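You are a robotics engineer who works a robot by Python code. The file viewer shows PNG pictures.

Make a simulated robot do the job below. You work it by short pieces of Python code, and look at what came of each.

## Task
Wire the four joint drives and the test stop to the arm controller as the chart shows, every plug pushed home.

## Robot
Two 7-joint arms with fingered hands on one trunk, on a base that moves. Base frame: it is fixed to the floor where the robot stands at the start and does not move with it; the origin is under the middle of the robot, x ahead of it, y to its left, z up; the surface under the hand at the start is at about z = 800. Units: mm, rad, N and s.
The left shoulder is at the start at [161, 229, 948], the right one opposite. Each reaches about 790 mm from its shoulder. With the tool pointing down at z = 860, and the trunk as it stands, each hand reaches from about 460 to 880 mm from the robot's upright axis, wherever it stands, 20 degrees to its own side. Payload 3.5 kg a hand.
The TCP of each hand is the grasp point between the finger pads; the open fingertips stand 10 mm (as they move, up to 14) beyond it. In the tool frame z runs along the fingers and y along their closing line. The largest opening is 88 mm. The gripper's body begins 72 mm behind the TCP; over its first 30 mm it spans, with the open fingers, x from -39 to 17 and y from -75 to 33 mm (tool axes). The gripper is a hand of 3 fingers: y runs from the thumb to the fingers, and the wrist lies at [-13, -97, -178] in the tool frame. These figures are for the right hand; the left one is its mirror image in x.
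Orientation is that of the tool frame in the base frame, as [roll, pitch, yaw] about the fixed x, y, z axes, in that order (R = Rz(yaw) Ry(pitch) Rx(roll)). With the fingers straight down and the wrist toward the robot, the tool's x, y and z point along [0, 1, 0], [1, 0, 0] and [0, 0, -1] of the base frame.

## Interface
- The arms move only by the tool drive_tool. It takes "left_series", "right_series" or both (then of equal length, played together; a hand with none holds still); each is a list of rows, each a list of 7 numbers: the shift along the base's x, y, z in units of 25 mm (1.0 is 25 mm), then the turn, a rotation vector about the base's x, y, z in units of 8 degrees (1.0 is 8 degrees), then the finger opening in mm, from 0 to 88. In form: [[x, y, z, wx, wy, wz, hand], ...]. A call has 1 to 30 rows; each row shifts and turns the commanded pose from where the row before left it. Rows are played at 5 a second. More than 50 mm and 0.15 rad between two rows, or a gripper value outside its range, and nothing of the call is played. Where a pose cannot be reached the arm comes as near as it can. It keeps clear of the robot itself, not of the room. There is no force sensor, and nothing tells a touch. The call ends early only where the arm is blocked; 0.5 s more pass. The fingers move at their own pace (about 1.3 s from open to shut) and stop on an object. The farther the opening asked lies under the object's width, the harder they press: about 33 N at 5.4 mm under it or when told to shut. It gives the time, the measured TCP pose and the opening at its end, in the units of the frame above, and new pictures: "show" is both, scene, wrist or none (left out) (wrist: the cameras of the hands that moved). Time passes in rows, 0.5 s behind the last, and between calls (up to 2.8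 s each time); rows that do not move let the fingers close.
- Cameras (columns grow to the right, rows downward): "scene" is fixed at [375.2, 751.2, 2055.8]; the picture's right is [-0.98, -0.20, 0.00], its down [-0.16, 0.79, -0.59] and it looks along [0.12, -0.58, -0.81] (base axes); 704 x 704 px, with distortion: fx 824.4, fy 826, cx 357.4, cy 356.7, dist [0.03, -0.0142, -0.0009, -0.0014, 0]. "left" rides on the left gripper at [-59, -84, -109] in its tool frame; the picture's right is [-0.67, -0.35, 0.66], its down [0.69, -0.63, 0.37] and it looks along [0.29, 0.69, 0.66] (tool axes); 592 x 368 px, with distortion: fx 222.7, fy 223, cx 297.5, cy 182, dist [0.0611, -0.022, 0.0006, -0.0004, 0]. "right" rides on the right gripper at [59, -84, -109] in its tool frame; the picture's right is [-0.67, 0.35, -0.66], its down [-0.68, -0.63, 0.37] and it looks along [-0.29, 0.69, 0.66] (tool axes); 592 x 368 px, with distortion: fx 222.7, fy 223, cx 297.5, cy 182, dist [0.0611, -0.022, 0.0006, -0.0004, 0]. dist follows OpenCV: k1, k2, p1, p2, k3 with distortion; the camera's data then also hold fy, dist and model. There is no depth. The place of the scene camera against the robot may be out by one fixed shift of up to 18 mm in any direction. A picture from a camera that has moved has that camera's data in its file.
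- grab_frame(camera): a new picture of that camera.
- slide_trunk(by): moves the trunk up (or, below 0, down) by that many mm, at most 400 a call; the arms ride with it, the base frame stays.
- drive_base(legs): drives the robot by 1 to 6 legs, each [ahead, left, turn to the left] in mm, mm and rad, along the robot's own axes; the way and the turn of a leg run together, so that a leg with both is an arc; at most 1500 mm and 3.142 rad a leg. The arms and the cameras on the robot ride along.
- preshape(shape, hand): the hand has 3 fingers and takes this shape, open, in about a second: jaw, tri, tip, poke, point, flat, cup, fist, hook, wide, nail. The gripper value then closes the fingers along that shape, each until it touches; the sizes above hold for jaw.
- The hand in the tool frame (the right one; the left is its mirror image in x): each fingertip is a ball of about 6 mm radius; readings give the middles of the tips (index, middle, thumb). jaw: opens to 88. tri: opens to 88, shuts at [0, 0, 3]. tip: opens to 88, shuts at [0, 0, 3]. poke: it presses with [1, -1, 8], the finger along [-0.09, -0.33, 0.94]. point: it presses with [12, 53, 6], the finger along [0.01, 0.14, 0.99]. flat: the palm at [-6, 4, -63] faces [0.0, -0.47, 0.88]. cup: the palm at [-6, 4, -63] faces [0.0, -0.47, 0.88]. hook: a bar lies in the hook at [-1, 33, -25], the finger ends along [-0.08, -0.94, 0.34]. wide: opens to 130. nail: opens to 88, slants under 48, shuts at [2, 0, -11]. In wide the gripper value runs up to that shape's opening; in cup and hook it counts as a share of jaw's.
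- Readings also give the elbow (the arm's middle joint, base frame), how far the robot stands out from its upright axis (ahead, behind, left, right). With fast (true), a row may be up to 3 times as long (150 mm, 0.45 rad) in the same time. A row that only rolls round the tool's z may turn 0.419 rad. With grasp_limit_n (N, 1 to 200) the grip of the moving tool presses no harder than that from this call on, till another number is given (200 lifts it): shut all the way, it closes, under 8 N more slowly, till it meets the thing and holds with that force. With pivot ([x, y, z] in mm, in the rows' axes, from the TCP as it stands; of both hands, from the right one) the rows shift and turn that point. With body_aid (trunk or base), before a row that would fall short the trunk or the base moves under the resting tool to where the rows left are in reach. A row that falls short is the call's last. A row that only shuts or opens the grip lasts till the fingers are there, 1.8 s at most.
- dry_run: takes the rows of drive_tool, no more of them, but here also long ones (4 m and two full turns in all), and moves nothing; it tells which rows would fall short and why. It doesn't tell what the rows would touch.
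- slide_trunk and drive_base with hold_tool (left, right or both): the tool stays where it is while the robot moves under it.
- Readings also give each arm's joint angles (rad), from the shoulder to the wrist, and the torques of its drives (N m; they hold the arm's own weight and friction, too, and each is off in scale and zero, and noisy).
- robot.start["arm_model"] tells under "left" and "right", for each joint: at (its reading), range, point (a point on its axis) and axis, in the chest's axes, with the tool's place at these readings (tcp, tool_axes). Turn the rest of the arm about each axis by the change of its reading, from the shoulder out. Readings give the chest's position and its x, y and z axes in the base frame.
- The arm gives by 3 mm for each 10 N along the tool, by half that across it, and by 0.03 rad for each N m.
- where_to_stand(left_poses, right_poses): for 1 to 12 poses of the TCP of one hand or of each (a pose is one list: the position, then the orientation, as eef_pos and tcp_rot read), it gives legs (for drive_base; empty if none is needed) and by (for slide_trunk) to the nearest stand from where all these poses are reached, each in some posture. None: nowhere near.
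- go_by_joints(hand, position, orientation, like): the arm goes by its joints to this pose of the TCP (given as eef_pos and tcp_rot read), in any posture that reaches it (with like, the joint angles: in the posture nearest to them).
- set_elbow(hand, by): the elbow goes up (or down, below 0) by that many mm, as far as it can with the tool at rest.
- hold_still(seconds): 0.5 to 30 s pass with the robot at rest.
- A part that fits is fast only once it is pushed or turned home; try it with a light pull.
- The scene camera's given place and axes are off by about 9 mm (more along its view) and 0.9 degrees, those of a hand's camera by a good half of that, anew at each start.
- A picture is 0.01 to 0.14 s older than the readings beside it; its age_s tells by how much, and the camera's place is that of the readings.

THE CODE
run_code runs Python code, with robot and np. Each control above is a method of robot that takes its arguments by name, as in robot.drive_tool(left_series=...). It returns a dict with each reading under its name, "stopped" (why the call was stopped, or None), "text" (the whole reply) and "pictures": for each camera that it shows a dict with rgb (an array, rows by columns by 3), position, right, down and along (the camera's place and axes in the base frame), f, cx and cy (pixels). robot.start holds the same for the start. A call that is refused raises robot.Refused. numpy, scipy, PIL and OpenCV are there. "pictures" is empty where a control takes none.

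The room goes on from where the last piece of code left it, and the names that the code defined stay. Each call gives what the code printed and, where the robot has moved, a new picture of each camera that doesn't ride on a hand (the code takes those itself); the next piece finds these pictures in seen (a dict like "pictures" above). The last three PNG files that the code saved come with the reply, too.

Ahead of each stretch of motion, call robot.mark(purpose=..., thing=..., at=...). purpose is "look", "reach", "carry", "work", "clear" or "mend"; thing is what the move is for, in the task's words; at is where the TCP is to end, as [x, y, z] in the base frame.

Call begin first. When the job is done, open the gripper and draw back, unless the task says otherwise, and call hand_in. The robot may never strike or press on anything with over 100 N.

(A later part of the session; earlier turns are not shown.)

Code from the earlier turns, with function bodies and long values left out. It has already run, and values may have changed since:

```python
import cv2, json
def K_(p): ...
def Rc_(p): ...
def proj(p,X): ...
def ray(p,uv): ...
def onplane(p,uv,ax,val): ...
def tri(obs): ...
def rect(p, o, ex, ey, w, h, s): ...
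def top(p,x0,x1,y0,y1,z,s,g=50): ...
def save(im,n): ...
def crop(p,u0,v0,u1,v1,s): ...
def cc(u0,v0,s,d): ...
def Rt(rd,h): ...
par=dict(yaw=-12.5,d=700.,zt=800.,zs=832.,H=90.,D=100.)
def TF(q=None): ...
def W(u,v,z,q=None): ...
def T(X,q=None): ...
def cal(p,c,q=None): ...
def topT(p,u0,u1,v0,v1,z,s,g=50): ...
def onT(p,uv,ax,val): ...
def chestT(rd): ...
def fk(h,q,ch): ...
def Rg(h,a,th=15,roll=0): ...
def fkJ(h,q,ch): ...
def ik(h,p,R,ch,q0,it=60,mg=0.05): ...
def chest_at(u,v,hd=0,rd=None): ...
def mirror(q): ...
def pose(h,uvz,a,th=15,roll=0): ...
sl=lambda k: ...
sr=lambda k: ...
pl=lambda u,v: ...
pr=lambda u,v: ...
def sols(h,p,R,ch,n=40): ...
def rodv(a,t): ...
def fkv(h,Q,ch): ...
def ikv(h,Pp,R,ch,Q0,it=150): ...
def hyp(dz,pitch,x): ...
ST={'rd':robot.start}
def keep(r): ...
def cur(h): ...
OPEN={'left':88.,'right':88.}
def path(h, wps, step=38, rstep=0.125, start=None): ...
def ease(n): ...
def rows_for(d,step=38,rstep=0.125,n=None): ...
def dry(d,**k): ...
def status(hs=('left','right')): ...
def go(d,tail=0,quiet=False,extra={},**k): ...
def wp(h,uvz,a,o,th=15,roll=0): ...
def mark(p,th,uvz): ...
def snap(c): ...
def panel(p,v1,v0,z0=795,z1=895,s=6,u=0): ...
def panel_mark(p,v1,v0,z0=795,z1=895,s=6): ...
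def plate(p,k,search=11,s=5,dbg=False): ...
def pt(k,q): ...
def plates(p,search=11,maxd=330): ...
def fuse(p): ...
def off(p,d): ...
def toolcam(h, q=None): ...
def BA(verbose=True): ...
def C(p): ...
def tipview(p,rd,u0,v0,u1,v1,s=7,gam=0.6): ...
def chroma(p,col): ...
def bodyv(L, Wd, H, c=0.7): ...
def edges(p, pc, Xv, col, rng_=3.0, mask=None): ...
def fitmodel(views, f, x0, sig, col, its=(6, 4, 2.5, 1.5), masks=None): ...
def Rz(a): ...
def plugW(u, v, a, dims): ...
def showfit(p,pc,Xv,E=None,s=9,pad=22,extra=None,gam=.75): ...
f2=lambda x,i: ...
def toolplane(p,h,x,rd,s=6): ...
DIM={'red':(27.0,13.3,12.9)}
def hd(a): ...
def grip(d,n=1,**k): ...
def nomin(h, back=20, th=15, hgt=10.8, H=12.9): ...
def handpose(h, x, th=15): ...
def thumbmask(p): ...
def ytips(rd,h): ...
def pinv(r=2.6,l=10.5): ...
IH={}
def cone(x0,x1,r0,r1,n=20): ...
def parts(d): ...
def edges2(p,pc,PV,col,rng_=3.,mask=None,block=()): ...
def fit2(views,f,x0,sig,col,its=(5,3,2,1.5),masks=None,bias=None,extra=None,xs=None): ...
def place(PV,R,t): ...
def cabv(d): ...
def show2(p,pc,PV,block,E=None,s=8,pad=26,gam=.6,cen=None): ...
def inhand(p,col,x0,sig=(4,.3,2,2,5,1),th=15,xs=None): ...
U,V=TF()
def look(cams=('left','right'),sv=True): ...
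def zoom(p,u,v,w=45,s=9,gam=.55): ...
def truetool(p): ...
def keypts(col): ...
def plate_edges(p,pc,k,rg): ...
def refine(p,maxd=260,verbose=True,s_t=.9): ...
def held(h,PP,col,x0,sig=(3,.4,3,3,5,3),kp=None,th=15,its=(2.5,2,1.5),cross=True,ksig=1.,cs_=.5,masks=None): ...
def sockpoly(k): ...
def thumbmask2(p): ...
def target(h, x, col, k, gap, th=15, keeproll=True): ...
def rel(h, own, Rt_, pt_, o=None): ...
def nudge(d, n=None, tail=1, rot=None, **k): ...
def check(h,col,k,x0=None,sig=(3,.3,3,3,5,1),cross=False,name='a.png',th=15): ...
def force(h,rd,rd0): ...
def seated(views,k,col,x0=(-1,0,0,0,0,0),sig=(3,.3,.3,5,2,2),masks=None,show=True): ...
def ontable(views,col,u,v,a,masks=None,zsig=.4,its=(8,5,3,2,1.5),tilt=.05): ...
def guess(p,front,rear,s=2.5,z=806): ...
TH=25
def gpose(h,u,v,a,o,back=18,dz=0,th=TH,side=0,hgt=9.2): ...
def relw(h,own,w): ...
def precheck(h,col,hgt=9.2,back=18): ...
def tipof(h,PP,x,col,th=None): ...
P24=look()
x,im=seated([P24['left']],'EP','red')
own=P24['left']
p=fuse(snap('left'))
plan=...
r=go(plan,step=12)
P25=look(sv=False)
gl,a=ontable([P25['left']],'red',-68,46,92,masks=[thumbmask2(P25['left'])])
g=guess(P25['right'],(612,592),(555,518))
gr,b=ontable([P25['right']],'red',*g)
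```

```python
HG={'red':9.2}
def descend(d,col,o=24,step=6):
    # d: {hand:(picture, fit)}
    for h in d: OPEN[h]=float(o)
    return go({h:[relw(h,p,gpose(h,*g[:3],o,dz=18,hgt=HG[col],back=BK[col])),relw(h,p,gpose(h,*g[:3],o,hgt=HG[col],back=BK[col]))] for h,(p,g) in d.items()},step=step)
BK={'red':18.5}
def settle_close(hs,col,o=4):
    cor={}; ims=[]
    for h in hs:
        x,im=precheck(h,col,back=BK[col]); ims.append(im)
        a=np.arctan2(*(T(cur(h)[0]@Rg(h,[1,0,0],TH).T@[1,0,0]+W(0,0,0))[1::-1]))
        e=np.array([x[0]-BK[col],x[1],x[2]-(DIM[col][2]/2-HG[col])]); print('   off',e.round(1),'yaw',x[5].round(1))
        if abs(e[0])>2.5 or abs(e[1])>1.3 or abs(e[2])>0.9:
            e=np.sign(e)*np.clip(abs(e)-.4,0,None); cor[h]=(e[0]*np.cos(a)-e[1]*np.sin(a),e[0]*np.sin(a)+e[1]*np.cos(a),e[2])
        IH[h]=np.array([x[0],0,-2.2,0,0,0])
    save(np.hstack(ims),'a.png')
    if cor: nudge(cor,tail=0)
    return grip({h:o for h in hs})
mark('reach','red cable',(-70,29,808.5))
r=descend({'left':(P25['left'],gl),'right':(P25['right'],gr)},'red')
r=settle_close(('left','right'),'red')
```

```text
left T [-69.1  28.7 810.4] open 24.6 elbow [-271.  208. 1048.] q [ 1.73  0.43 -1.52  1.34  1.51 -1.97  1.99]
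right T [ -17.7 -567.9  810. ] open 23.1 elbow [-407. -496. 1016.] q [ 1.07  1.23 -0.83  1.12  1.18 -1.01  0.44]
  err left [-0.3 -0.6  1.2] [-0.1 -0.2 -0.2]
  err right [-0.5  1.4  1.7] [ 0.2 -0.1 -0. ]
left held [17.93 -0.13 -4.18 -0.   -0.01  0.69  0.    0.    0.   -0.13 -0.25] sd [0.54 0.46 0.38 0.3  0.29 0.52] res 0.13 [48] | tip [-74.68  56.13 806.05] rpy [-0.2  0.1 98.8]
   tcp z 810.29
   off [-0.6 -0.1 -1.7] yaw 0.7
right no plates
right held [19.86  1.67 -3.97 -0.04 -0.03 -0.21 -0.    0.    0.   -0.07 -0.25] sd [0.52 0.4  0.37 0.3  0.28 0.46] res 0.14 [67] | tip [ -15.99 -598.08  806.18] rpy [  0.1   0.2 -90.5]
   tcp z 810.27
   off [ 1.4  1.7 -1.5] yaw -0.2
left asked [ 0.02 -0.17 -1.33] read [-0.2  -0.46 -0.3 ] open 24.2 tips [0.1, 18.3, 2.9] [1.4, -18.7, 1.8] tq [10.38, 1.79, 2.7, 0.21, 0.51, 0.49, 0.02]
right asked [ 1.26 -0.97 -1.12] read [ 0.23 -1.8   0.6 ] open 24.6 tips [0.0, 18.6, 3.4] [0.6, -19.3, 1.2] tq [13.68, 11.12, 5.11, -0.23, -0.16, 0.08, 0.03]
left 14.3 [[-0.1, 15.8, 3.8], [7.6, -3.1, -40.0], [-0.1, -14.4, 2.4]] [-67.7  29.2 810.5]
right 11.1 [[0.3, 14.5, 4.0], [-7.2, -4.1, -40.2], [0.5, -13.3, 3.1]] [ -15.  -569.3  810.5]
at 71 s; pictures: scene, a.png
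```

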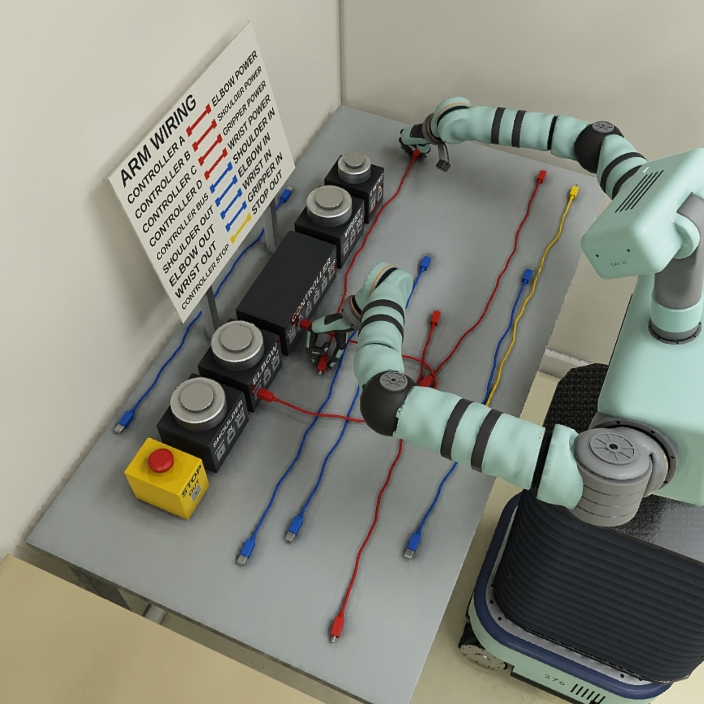

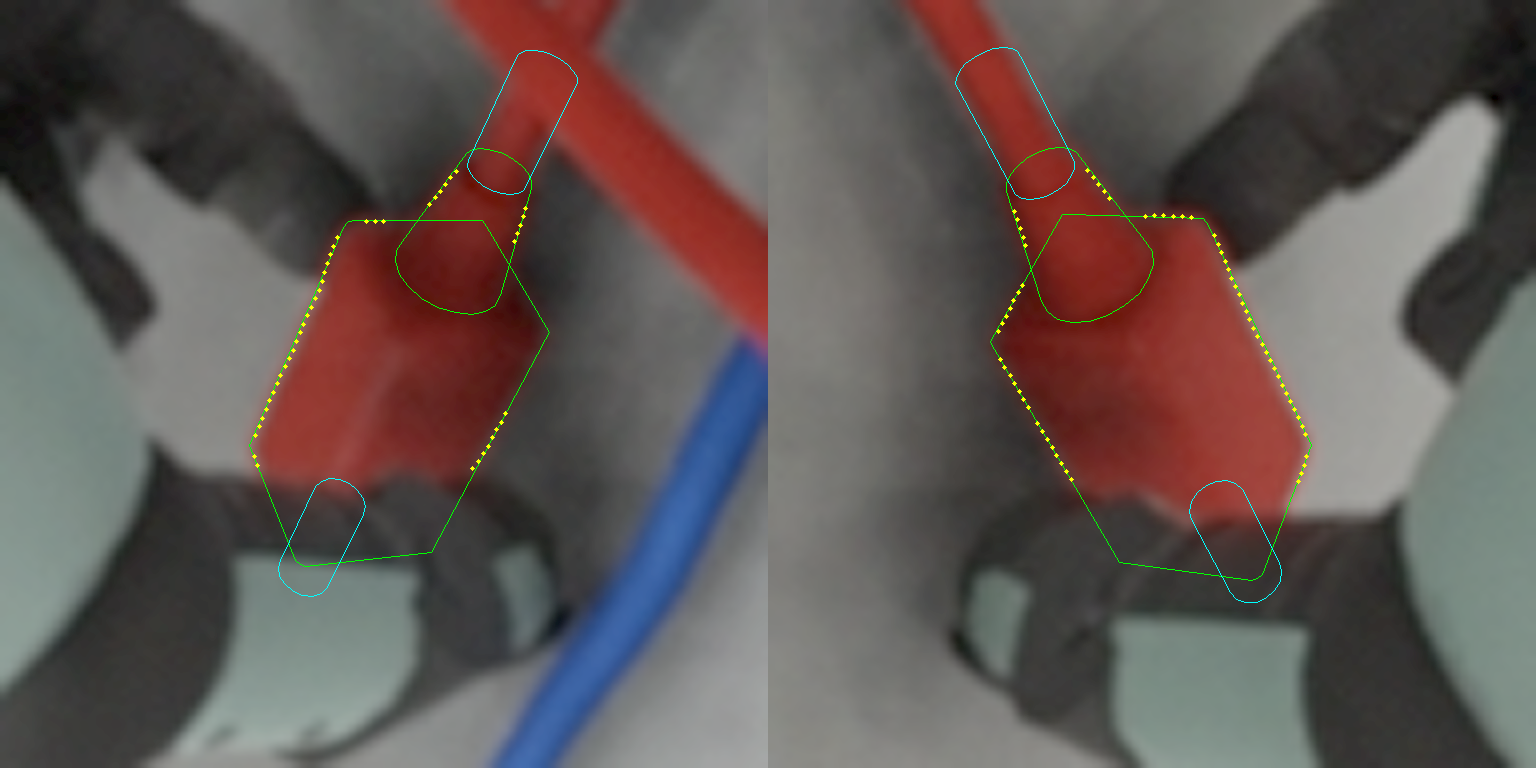

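```python
r=nudge({'left':(0,0,1.8),'right':(0,0,1.8)},tail=2)
PP=look(sv=False); refine(PP['left'])
ims=[]
for h in PP:
    IH[h],im=held(h,PP,'red',[18.5,ytips(r,h),-3,0,0,0],sig=(3,.3,2,2,2,1),th=TH,cross=False); ims.append(im)
save(np.hstack(ims),'a.png')
```

```text
left asked [0.  0.  1.8] read [-1.   -0.55  0.4 ] open 7.4 tips [-0.1, 12.3, 4.1] [0.1, -8.1, 2.0] tq [12.65, 3.06, 3.66, 0.95, 0.28, 0.19, 0.08]
right asked [0.  0.  1.8] read [-0.47 -1.04 -0.1 ] open 7.8 tips [0.3, 11.2, 3.9] [-0.5, -9.8, 2.6] tq [13.97, 11.49, 5.79, 0.58, 0.04, -0.04, 0.05]
left refined [-1.19 -0.54  0.59] [-0.    0.03 -0.04] n 132 / 141 ['A', 'B', 'CS', 'EO'] res 0.2
left held [17.48 -2.1  -3.83  0.26  2.07  0.56  0.    0.    0.   -0.2  -0.25] sd [0.65 0.3  0.4  1.97 0.95 0.9 ] res 0.11 [27] | tip [-72.55  55.44 806.32] rpy [-0.1  2.1 98.8]
right held [17.02  0.7  -2.88 -1.9   0.38  0.23  0.    0.    0.   -0.26 -0.25] sd [0.53 0.29 0.32 1.37 0.85 0.83] res 0.14 [49] | tip [ -15.39 -596.44  807.55] rpy [ -1.8   0.5 -90. ]
at 72 s; pictures: scene, a.png
```

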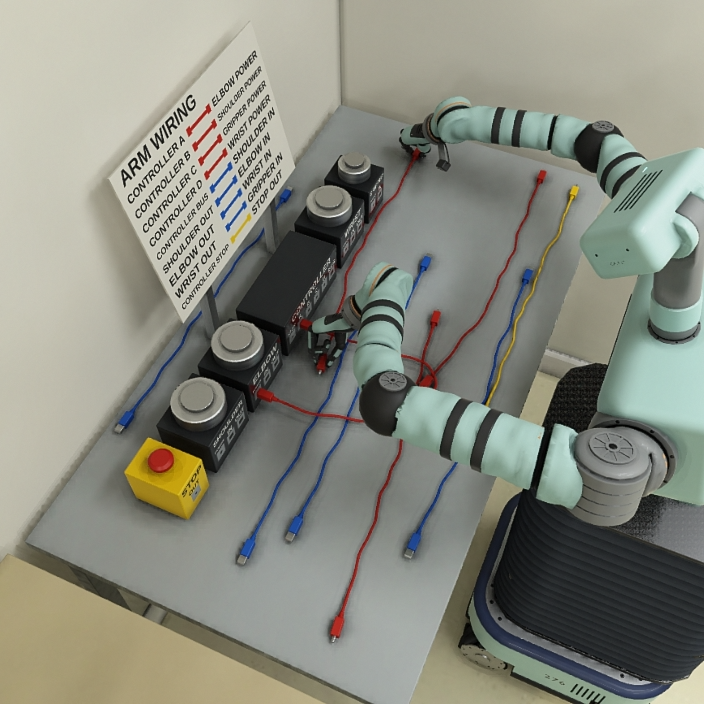

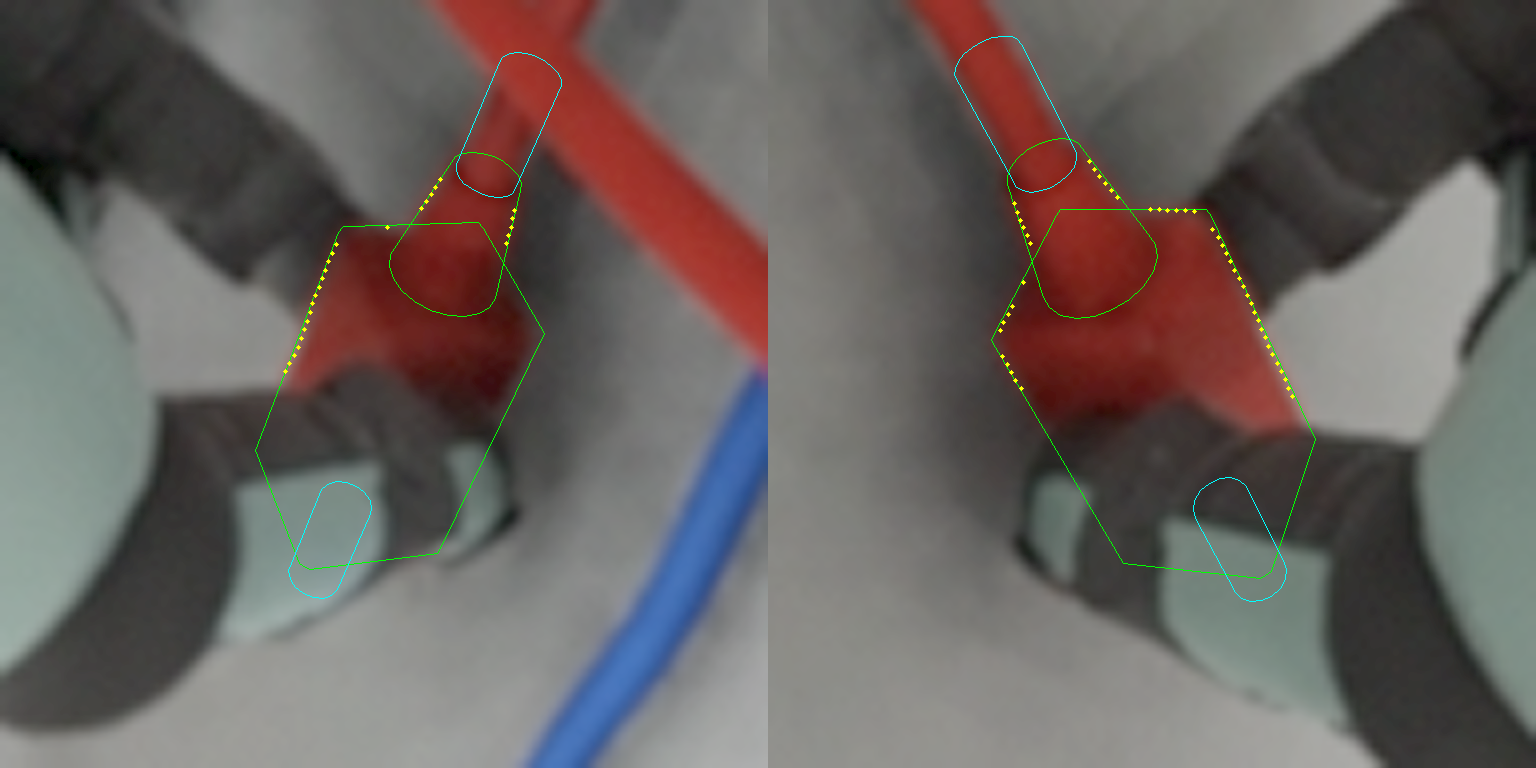

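```python
HG['red']=11.4
plan={'left':[wp('left',(-72,35,845),hd(97),4,TH),wp('left',(-85,120,872),hd(92),4,TH),wp('left',(-105,335,880),hd(70),4,TH),wp('left',(-165,370,880),hd(35),4,TH),wp('left',(-120,295,858),hd(3),4,TH),wp('left',(-62,281,842),U,4,TH)],
     'right':[wp('right',(-25,-560,845),hd(-90),4,TH),wp('right',(-62,-470,872),hd(-88),4,TH),wp('right',(-80,-250,880),hd(-70),4,TH),wp('right',(-160,-130,880),hd(-35),4,TH),wp('right',(-120,-62,858),hd(-3),4,TH),wp('right',(-62,-54,842),U,4,TH)]}
def safe_go(plan,purpose,thing,**k):
    rw=rows_for(plan,**{a:b for a,b in k.items() if a in('step','rstep')}); n=len(next(iter(rw.values())))
    rr=rw if n<=30 else rows_for_coarse(plan)
    t=robot.dry_run(**{h+'_series':x.tolist() for h,x in rr.items()})['text']
    if 'every row' not in t: print('NOT RUN:',t); return None
    mark(purpose,thing,T(next(iter(plan.values()))[-1][0])); return go(plan,**k)
def rows_for_coarse(d,n=30):
    out={}
    for h,w in d.items():
        f,_=path(h,w); p,r_,o=f(np.linspace(0,1,n+1)); out[h]=np.c_[np.diff(p,axis=0)/25,np.degrees((r_[1:]*r_[:-1].inv()).as_rotvec())/8,o[1:]]
    return out
r=safe_go(plan,'carry','red cable to SHOULDER POWER and CONTROLLER B',step=30)
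if r:
    P26=look()
    for p in P26.values(): refine(p)
    ims=[]
    for h in P26:
        x0=IH[h].copy(); x0[1]=ytips(r,h); IH[h],im=held(h,P26,'red',x0,sig=(3,.3,2,3,4,2),th=TH,its=(4,2.5,2,1.5)); ims.append(im)
    save(np.vstack(ims),'a.png')
```

```text
left T [-61.7 281.7 838.8] open 8.7 elbow [-398.  459. 1079.] q [ 1.39  1.35 -1.31  1.45  2.52 -0.92 -1.4 ]
right T [-62.5 -54.6 842.2] open 7.3 elbow [-308. -373.  987.] q [ 1.33  0.74 -0.94  1.54  1.63 -1.08 -0.46]
  err left [ 0.3  0.7 -3.2] [0.4 0.2 0.3]
  err right [-0.5 -0.6  0.2] [-0.1 -0.1  0.3]
left refined [-0.19  0.97  0.53] [ 0.01 -0.    0.03] n 60 / 64 ['SO', 'SP'] res 0.08
right refined [ 0.03  0.38 -0.52] [ 0.08  0.02 -0.03] n 100 / 107 ['B', 'C', 'CS'] res 0.13
left held [17.54 -0.54 -1.92  2.86 -5.17  0.46  0.05  0.09  0.6  -0.36 -0.29] sd [0.34 0.26 0.28 1.69 0.66 0.68] res 0.18 [47, 15] | tip [-35.11 283.09 838.11] rpy [ 3.2 -4.9  0.8]
right held [17.34  0.55 -3.35 -3.36 -2.48 -3.67 -0.13 -0.23  1.17 -0.15  0.63] sd [0.38 0.26 0.28 1.49 0.76 0.78] res 0.54 [55, 24] | tip [-36.01 -54.64 838.37] rpy [-3.3 -2.4 -3.4]
at 78 s; pictures: scene, left.png, right.png, a.png
```

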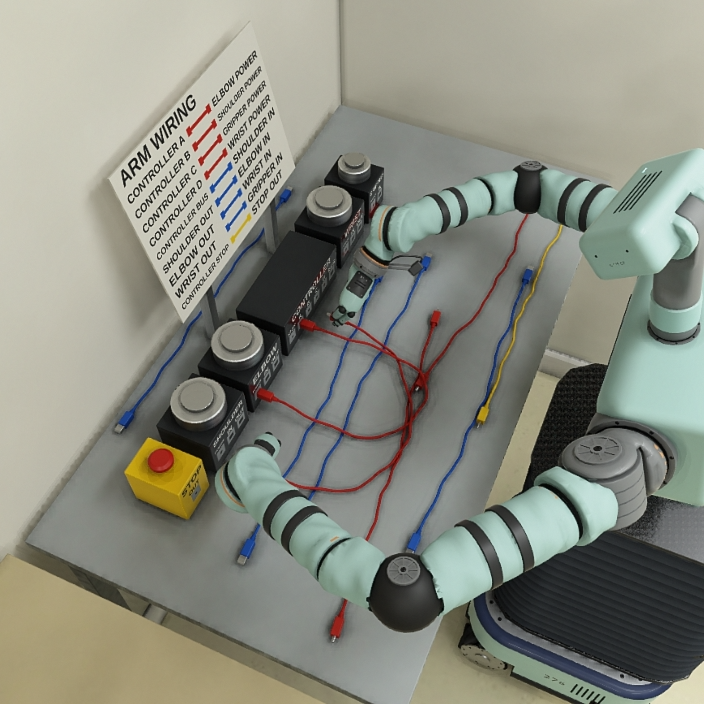

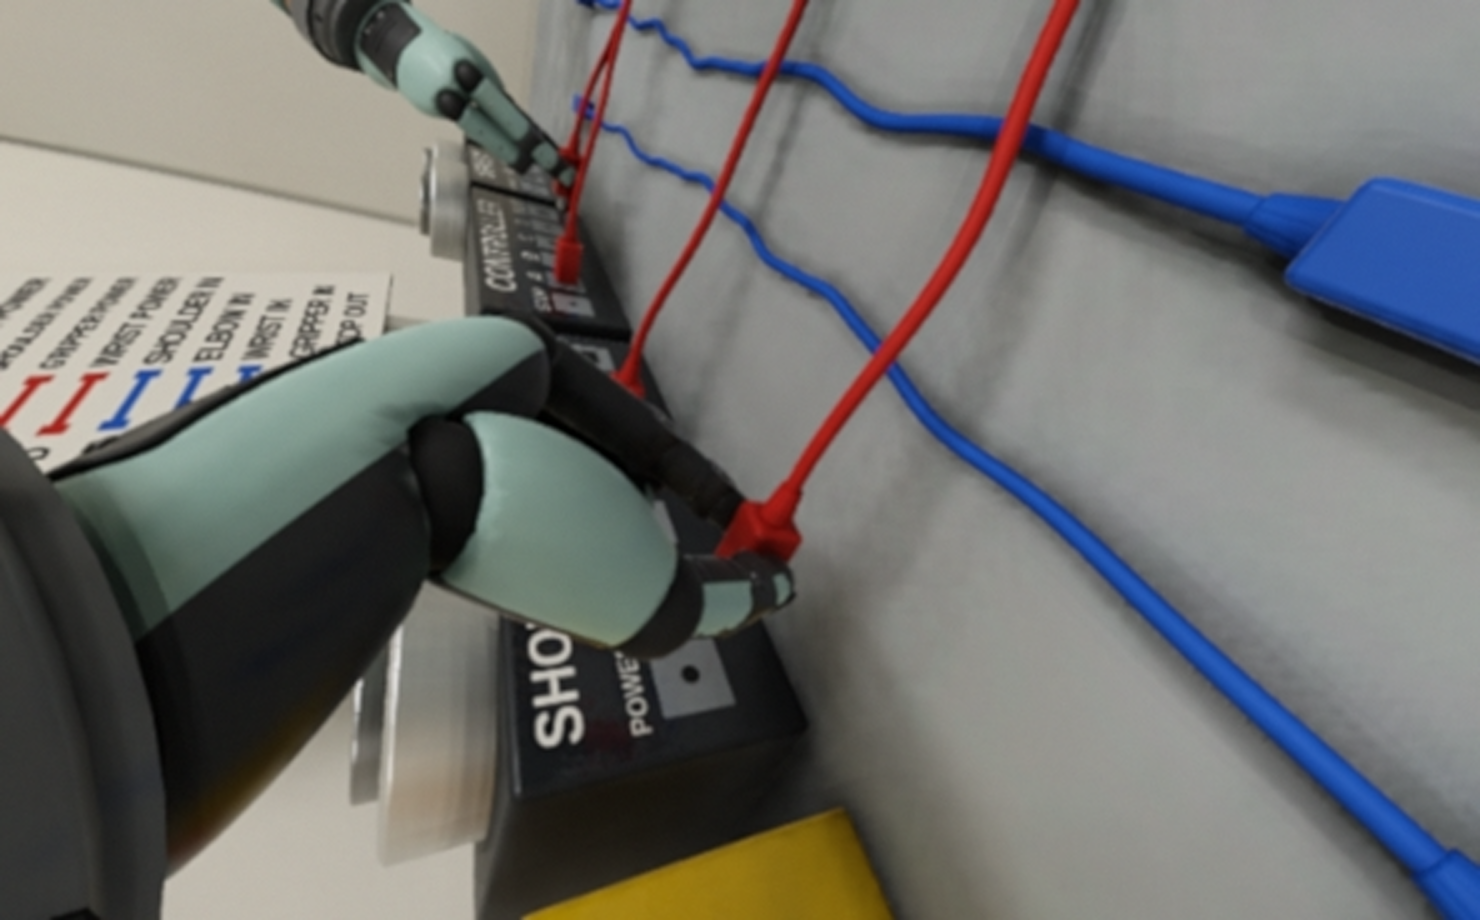

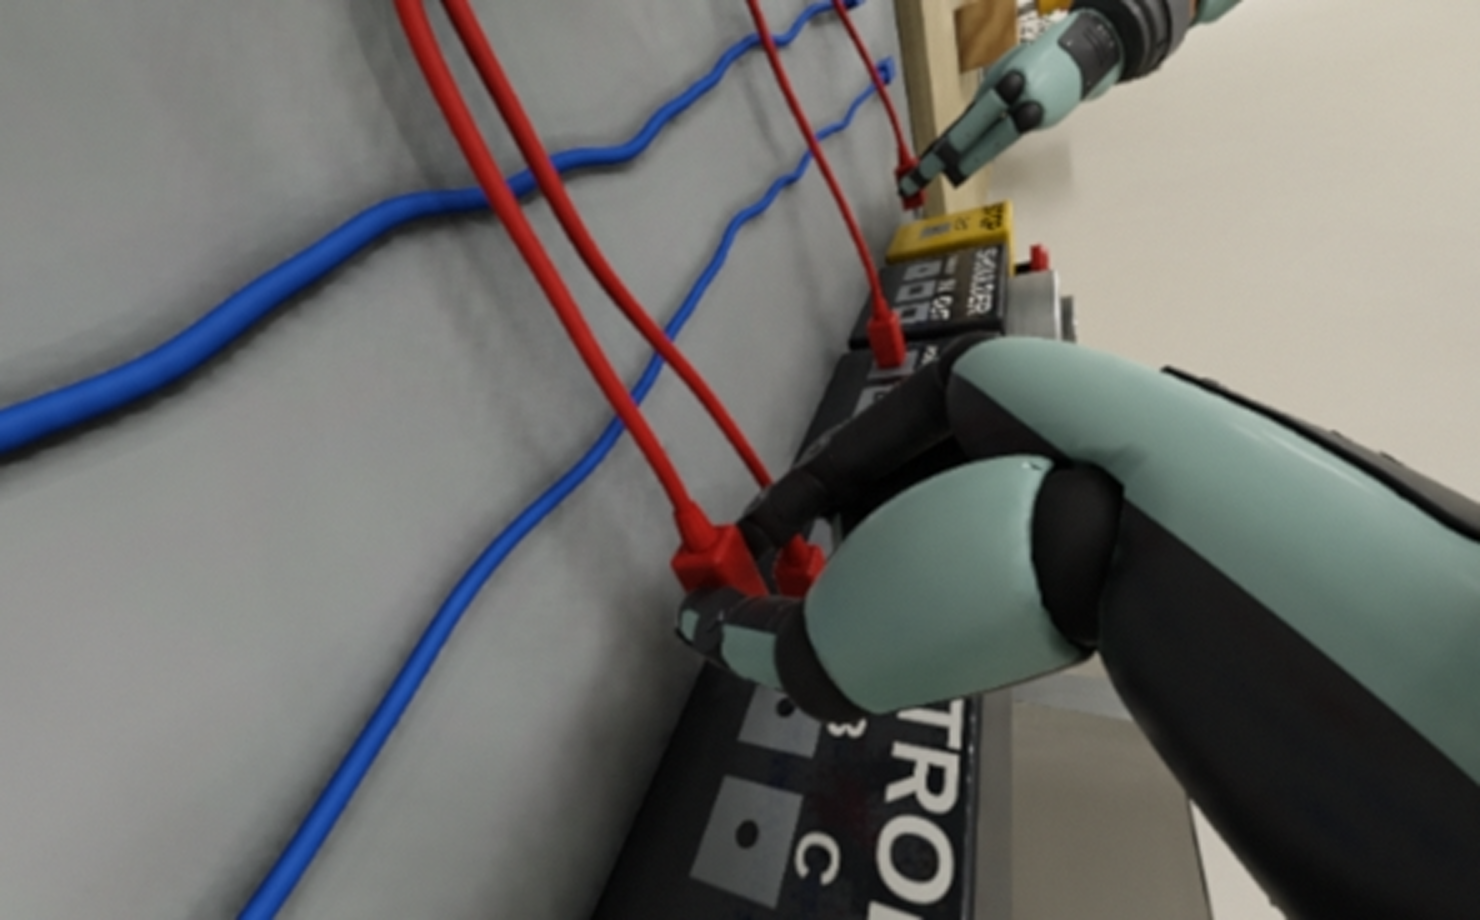

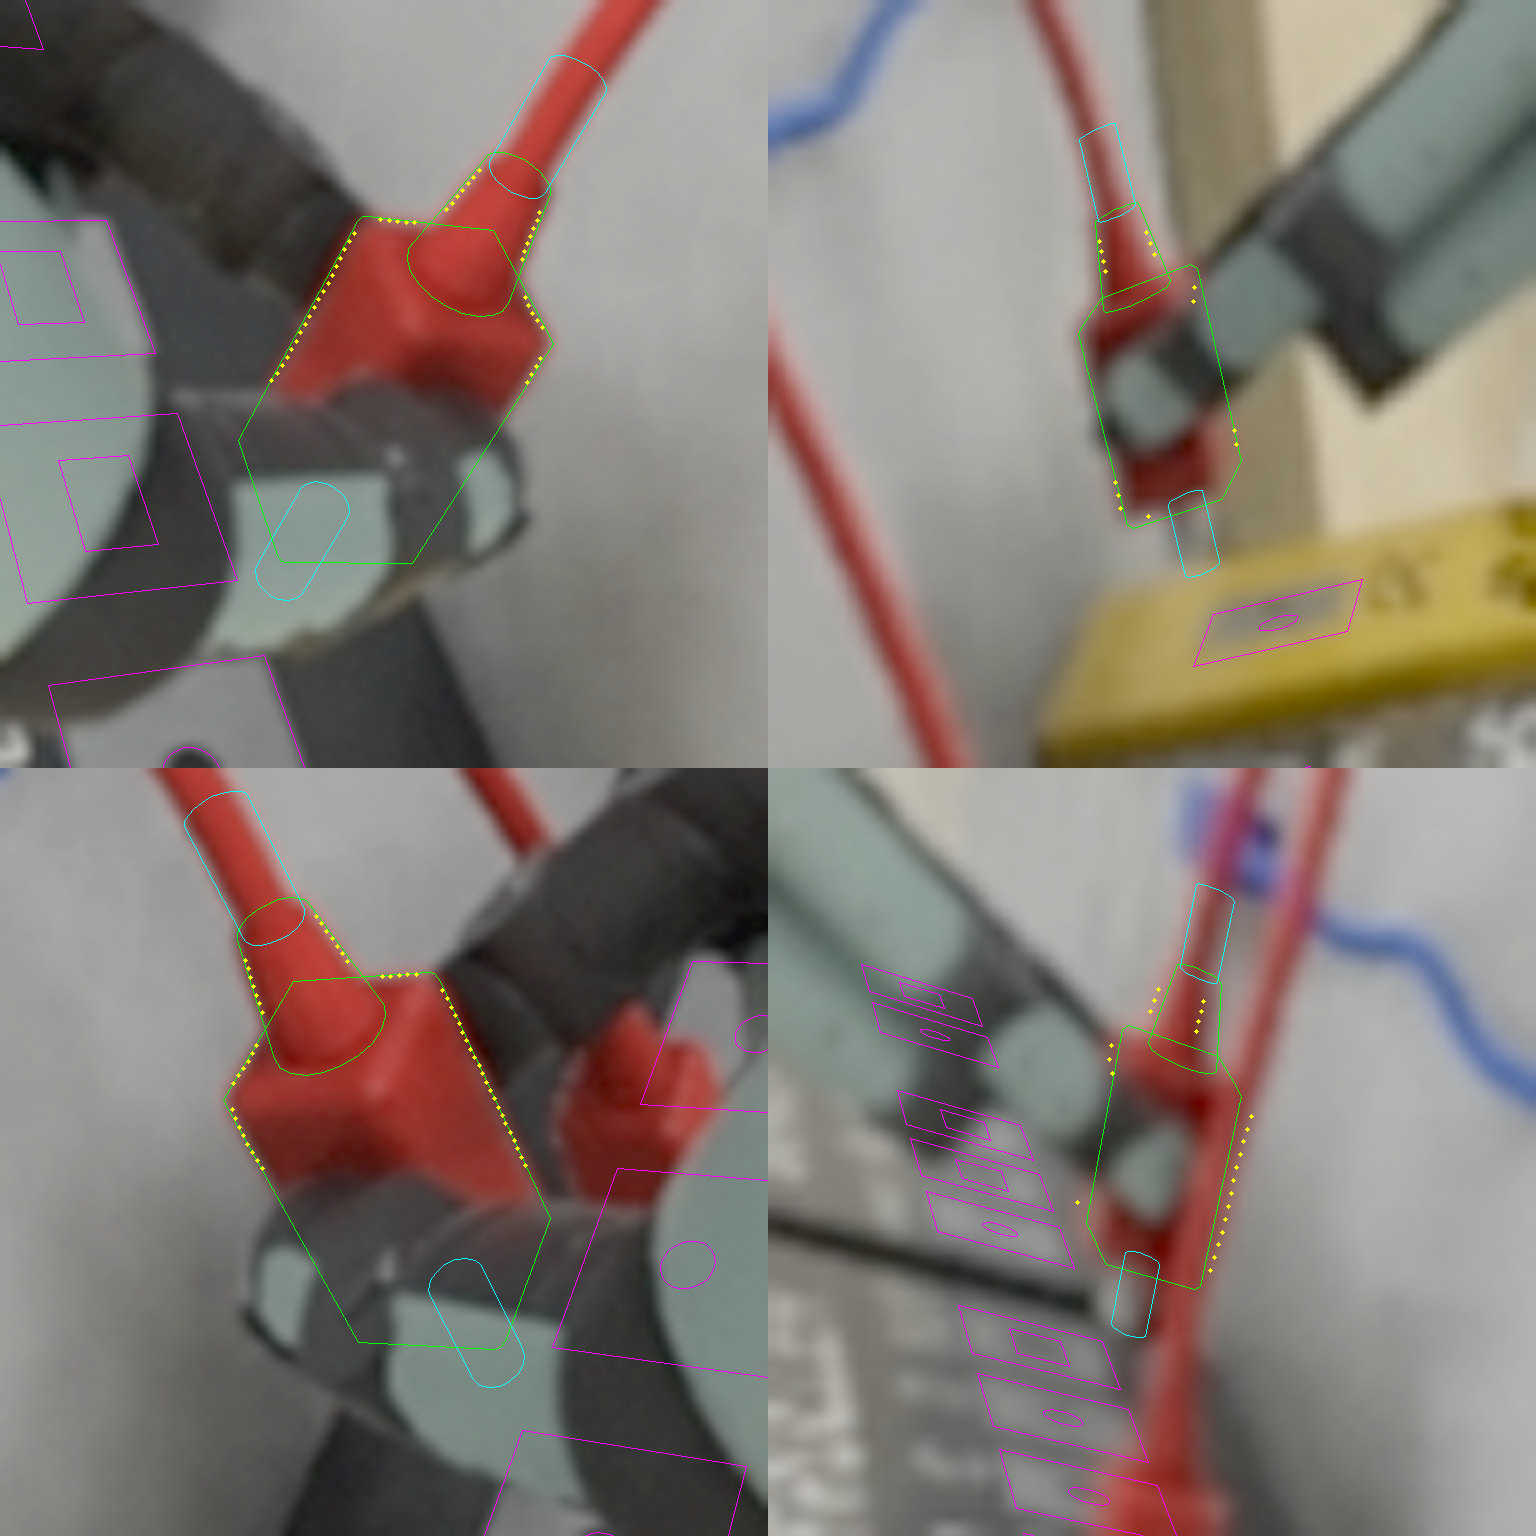

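```python
def measure(hs,col,sig=(3,.3,3,3,4,1.),its=(3,2,1.5),name='a.png',yaw0=0.):
    PP=look(hs,sv=False); ims=[]; out={}
    for h in hs:
        refine(PP[h],verbose=False)
        x0=IH[h].copy(); x0[1]=ytips(ST['rd'],h); x0[5]=YAW0[h]
        x,im=held(h,PP,col,x0,sig=sig,th=TH,cross=False,its=its); IH[h]=x; ims.append(im); out[h]=tipof(h,PP,x,col)
    if name: save(np.hstack(ims),name)
    return PP,out
YAW0={'left':0.,'right':0.}
def approach(d,col,gap=4.,keeproll=True):
    PP,o=measure(tuple(d),col,name=None)
    plan={h:[rel(h,PP[h],*target(h,IH[h],col,k,gap,th=TH,keeproll=keeproll))] for h,k in d.items()}
    return go(plan,step=8,rstep=.05,tail=1)
def align(d,col,tol=.55,tries=4,gap=1.2):
    for i in range(tries+1):
        PP,o=measure(tuple(d),col); cor={}
        for h,k in d.items():
            tip=o[h][0]; e=np.array([-gap-tip[0],par['v_'+k]-tip[1],par['zs']-tip[2]]); print('   ',h,k,'to go',e.round(2),'plates',len(PP[h].get('E',[])))
            if np.hypot(e[1],e[2])>tol:
                c=np.sign(e)*np.maximum(abs(e)-.45,abs(e)*.45); c[0]=max(e[0]-.5,0) if e[0]>-.6 else e[0]; cor[h]=c
        if not cor or i==tries: return PP,o,not cor
        nudge(cor,n=2 if max(np.linalg.norm(c) for c in cor.values())>2.5 else 1)
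D={'left':'SP','right':'B'}
IH['right'][5]=0
r=approach(D,'red')
mark('work','red plugs into SHOULDER POWER and CONTROLLER B',(-17,281,838))
PP,o,ok=align(D,'red'); print(ok)
```

```text
left held [17.08 -0.32 -1.59  3.07 -5.14  0.05  0.    0.    0.   -0.43 -0.25] sd [0.49 0.29 0.33 1.73 1.   0.91] res 0.08 [46] | tip [-35.54 283.22 838.43] rpy [ 3.4 -4.9  0.4]
right held [15.46  0.15 -2.87 -2.7   0.24 -0.66  0.    0.    0.   -0.4  -0.25] sd [0.54 0.29 0.32 1.55 0.89 0.88] res 0.11 [54] | tip [-37.88 -54.52 838.38] rpy [-2.6  0.3 -0.4]
left T [-31.8 279.7 839.5] open 8.8 elbow [-361.  431. 1060.] q [ 1.43  1.2  -1.26  1.19  2.59 -1.15 -1.33]
right T [-26.4 -53.3 839.5] open 8.1 elbow [-299. -350.  984.] q [ 1.37  0.67 -0.93  1.36  1.68 -1.09 -0.59]
  err left [-1.8  0.1  1.8] [ 0.   0.  -0.2]
  err right [ 2.2 -0.9  0.7] [-0.2 -0.3 -0.3]
left held [16.18  0.51 -1.03  3.76 -4.98  0.12  0.    0.    0.   -0.45 -0.25] sd [0.49 0.29 0.32 1.66 0.98 0.9 ] res 0.08 [48] | tip [ -5.13 281.85 836.31] rpy [ 3.7  0.1 -0.1]
right held [15.65  0.09 -2.37 -5.61 -0.91 -0.01  0.    0.    0.   -0.29 -0.25] sd [0.54 0.29 0.32 1.42 0.93 0.87] res 0.15 [55] | tip [ -1.87 -53.19 835.16] rpy [-5.7 -1.4  0.1]
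    left SP to go [ 3.93 -0.9  -1.22] plates 40
    right B to go [ 0.67  1.06 -0.08] plates 145
left asked [ 3.43 -0.45 -0.77] read [ 4.42  0.45 -1.3 ] open 8.8 tips [0.0, 9.2, 3.3] [-0.3, -10.3, 2.9] tq [13.49, 6.58, 4.67, 0.63, 0.3, 0.17, -0.03]
right asked [ 0.17  0.61 -0.04] read [-1.    2.02 -0.8 ] open 8.2 tips [1.2, 9.6, 3.9] [-0.6, -10.1, 2.0] tq [20.22, 5.79, 7.5, 1.97, 0.1, 0.44, 0.03]
left held [16.02  0.51 -0.96  4.1  -5.77  0.2   0.    0.    0.   -0.42 -0.25] sd [0.48 0.29 0.33 1.7  1.   0.91] res 0.1 [48] | tip [ -1.96 281.38 835.73] rpy [ 4.  -0.7  0. ]
right held [15.21 -0.24 -1.7  -7.15 -2.47  0.15  0.    0.    0.   -0.31 -0.25] sd [0.52 0.29 0.32 1.42 0.93 0.86] res 0.1 [56] | tip [ -2.13 -51.86 836.05] rpy [-7.3 -3.   0.3]
    left SP to go [ 0.76 -0.43 -0.64] plates 66
    right B to go [ 0.93 -0.28 -0.96] plates 135
left asked [ 0.26 -0.19 -0.29] read [ 0.02 -0.1   0.  ] open 8.8 tips [0.0, 9.2, 3.3] [-0.6, -10.2, 1.7] tq [13.6, 6.26, 4.74, 0.41, 0.33, 0.19, 0.01]
right asked [ 0.43 -0.13 -0.51] read [ 0.02 -0.1   0.  ] open 8.2 tips [1.2, 9.6, 3.9] [-0.6, -10.1, 2.0] tq [20.46, 5.03, 7.49, 1.96, 0.09, 0.42, 0.04]
left held [16.    0.47 -1.19  4.28 -5.27  0.2   0.    0.    0.   -0.42 -0.25] sd [0.49 0.29 0.33 1.72 1.   0.91] res 0.12 [47] | tip [ -1.93 281.2  835.49] rpy [ 4.2 -0.2  0. ]
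right held [15.24 -0.24 -1.59 -7.29 -2.82 -0.02  0.    0.    0.   -0.36 -0.25] sd [0.52 0.29 0.32 1.42 0.94 0.86] res 0.1 [55] | tip [ -2.14 -52.02 836.23] rpy [-7.5 -3.3  0.1]
    left SP to go [ 0.73 -0.24 -0.41] plates 69
    right B to go [ 0.94 -0.12 -1.15] plates 138
right asked [ 0.44 -0.05 -0.7 ] read [ 1.89 -0.16 -1.5 ] open 8.2 tips [1.2, 9.6, 3.9] [-0.6, -10.1, 2.0] tq [20.66, 4.37, 7.27, 1.87, 0.02, 0.61, 0.07]
left held [15.97  0.48 -1.41  4.43 -4.64  0.19  0.    0.    0.   -0.4  -0.25] sd [0.49 0.29 0.33 1.7  0.99 0.9 ] res 0.13 [48] | tip [ -1.84 281.02 835.26] rpy [4.3 0.4 0. ]
right held [15.14 -0.25 -1.39 -7.01 -3.94 -0.09  0.    0.    0.   -0.34 -0.25] sd [0.52 0.29 0.32 1.46 0.96 0.87] res 0.13 [58] | tip [ -1.37 -52.35 835.54] rpy [-7.2 -4.5  0. ]
    left SP to go [ 0.64 -0.06 -0.17] plates 68
    right B to go [ 0.17  0.21 -0.46] plates 127
True
at 82 s; pictures: scene, a.png
```

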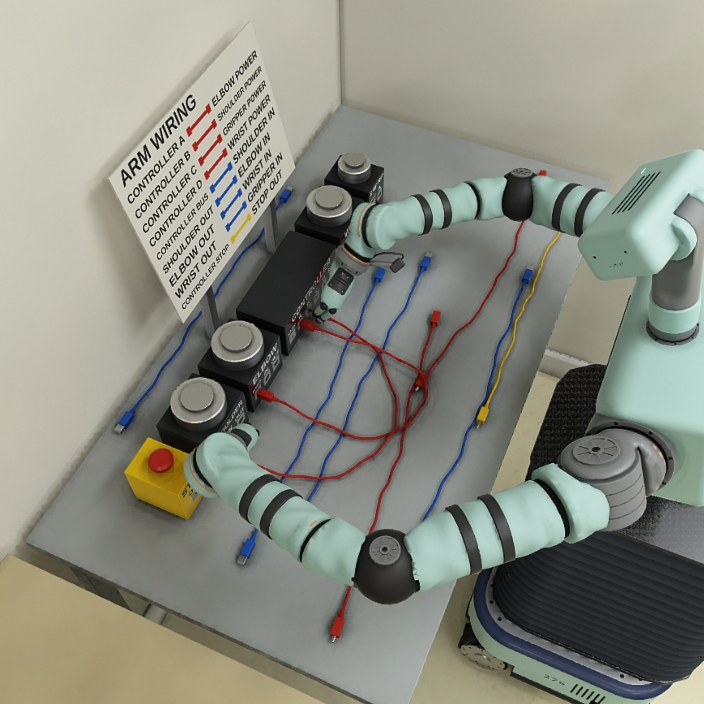

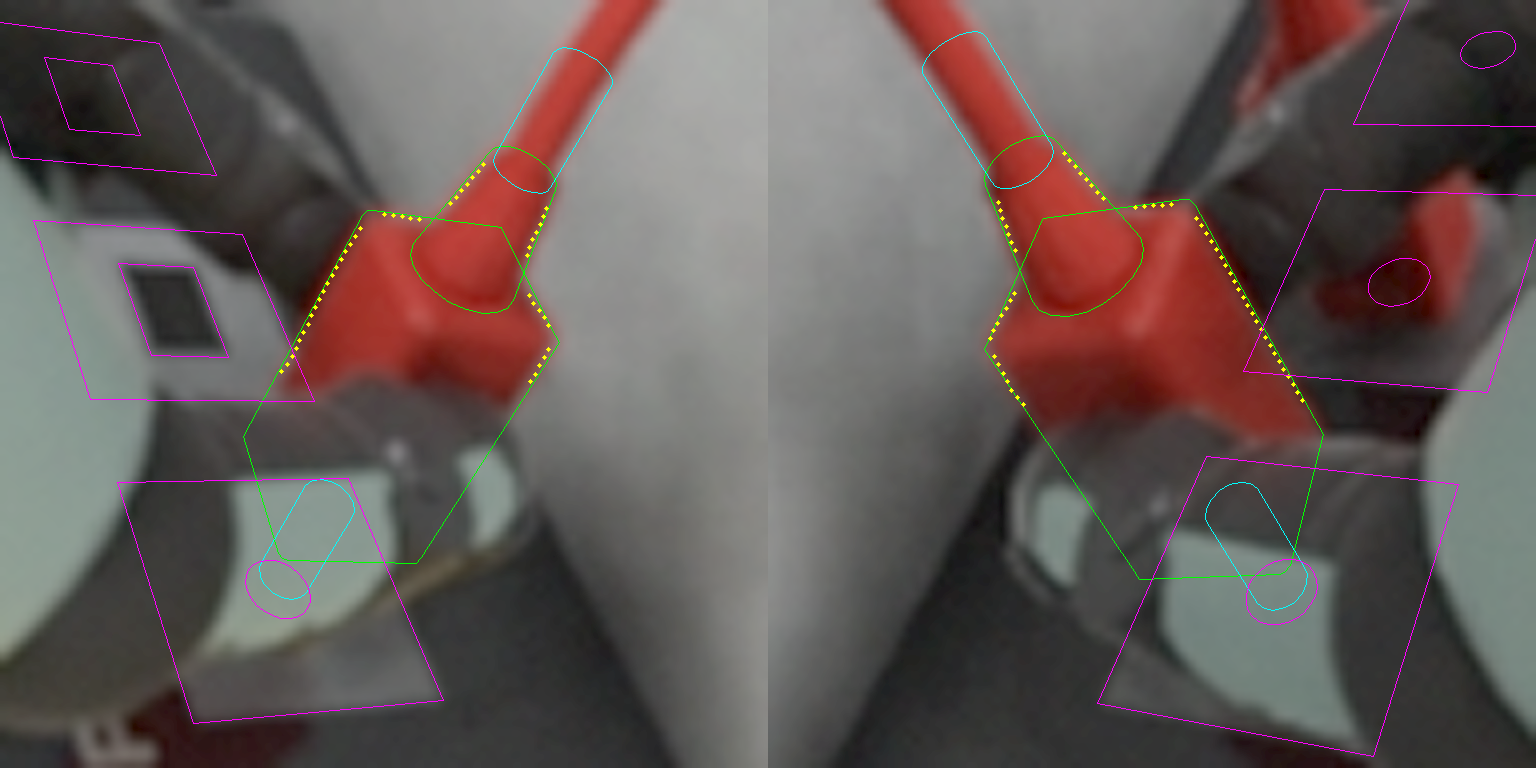

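```python
RD0={}
def push(d,col,du,n=4,level=True,o=None):
    cor={}
    for h in d:
        dz=-0.1*du
        if level and o: dz+=-np.clip(np.radians(o[h][1][1])*24,-1.5,1.5)
        cor[h]=(du,0,dz)
    r=nudge(cor,n=n)
    for h in d: print('   force',h,force(h,r,RD0[h]))
    return measure(tuple(d),col,sig=(3,.3,3,3,4,1.5))
for h in D: RD0[h]=ST['rd']
PP,o=push(D,'red',9)
```

```text
left asked [ 9.   0.  -0.9] read [ 6.73 -1.05  0.8 ] open 6.9 tips [-0.3, 11.7, 4.8] [-2.5, -9.2, 1.5] tq [15.56, 7.31, 5.91, -1.83, -0.34, 1.32, -0.23]
right asked [ 9.   0.  -0.9] read [ 3.91  0.02 -1.6 ] open 6.2 tips [1.4, 9.0, 4.1] [1.9, -9.2, 2.3] tq [22.91, 6.96, 8.73, 0.39, -1.12, 0.86, -0.15]
   force left [9.3 2.3 0.2]
   force right [ 6.7 -2.   1.9]
left held [14.39 -1.27 -3.23  3.68 -2.53  1.22  0.    0.    0.   -0.3  -0.25] sd [0.58 0.29 0.33 1.78 1.21 1.26] res 0.13 [47] | tip [  2.57 279.13 833.92] rpy [3.7 2.7 0.9]
right held [12.46 -0.05 -1.97 -6.55 -2.2  -1.59  0.    0.    0.   -0.38 -0.25] sd [0.58 0.29 0.33 1.51 1.16 1.15] res 0.2 [57] | tip [  1.88 -51.93 834.97] rpy [-6.6 -2.5 -1.3]
at 84 s; pictures: scene, a.png
```

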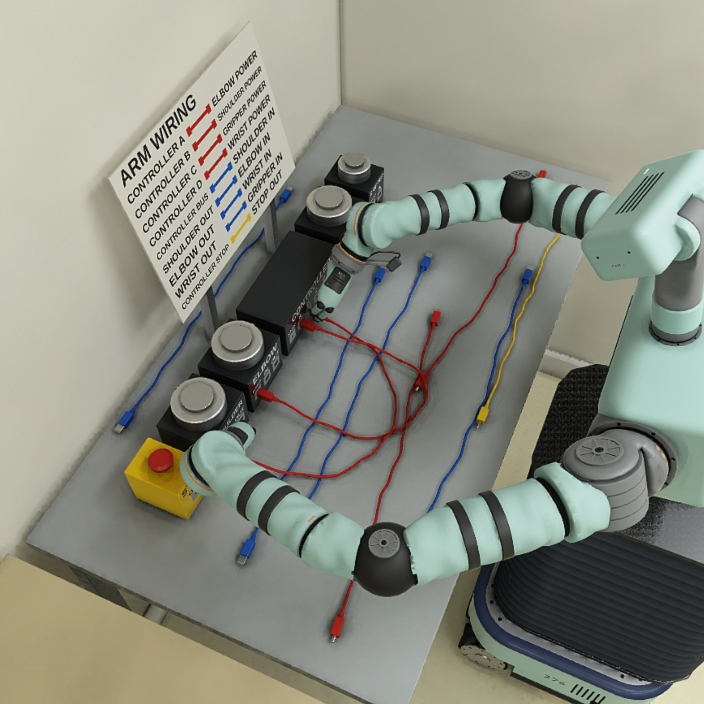

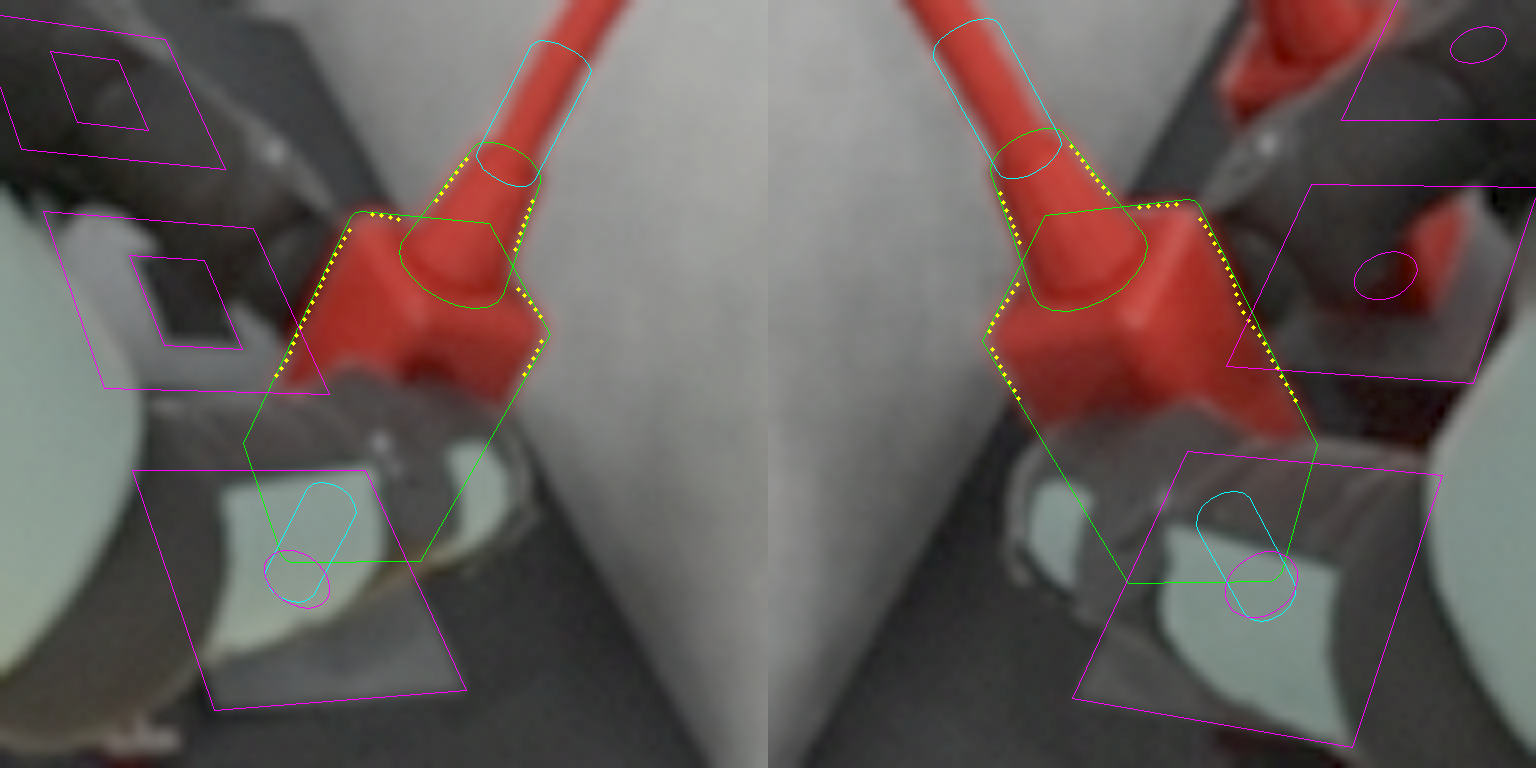

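```python
Y0={'left':-0.1,'right':0.0}
def ytips(rd,h): return Y0[h]
PP,o=measure(('left','right'),'red',sig=(3,.3,3,3,4,1.5),name=None)
for h in PP: print(h,len(PP[h]['E']),sorted({e[3] for e in PP[h]['E']}),T(PP[h]['d'][:3]+W(0,0,0)),T(truetool(PP[h])[1]))
save(np.vstack([np.hstack([zoom(PP['left'],295,232,45,9),cv2.resize(zoom(PP['right'],*proj(C(PP['right']),W(-15,281,836)),22,18),(810,810))]),np.hstack([zoom(PP['right'],295,232,45,9),cv2.resize(zoom(PP['left'],*proj(C(PP['left']),W(-15,-52,836)),22,18),(810,810))])]),'a.png')
```

```text
left held [13.25 -0.17 -2.36  3.55 -2.32  1.17  0.    0.    0.   -0.43 -0.25] sd [0.59 0.29 0.32 1.74 1.21 1.25] res 0.14 [46] | tip [  1.5  280.23 834.85] rpy [3.6 2.9 0.9]
right held [12.34  0.02 -2.09 -6.24 -1.66 -1.13  0.    0.    0.   -0.39 -0.25] sd [0.59 0.29 0.33 1.49 1.17 1.15] res 0.21 [57] | tip [  1.78 -51.78 834.76] rpy [-6.3 -2.  -0.8]
left 66 ['EP', 'SI', 'SP'] [ 0.64  0.33 -0.17] [-21.47 280.32 838.9 ]
right 133 ['B', 'C', 'D', 'EO'] [ 1.14  0.84 -0.36] [-20.57 -51.73 836.44]
at 84 s; pictures: a.png
```

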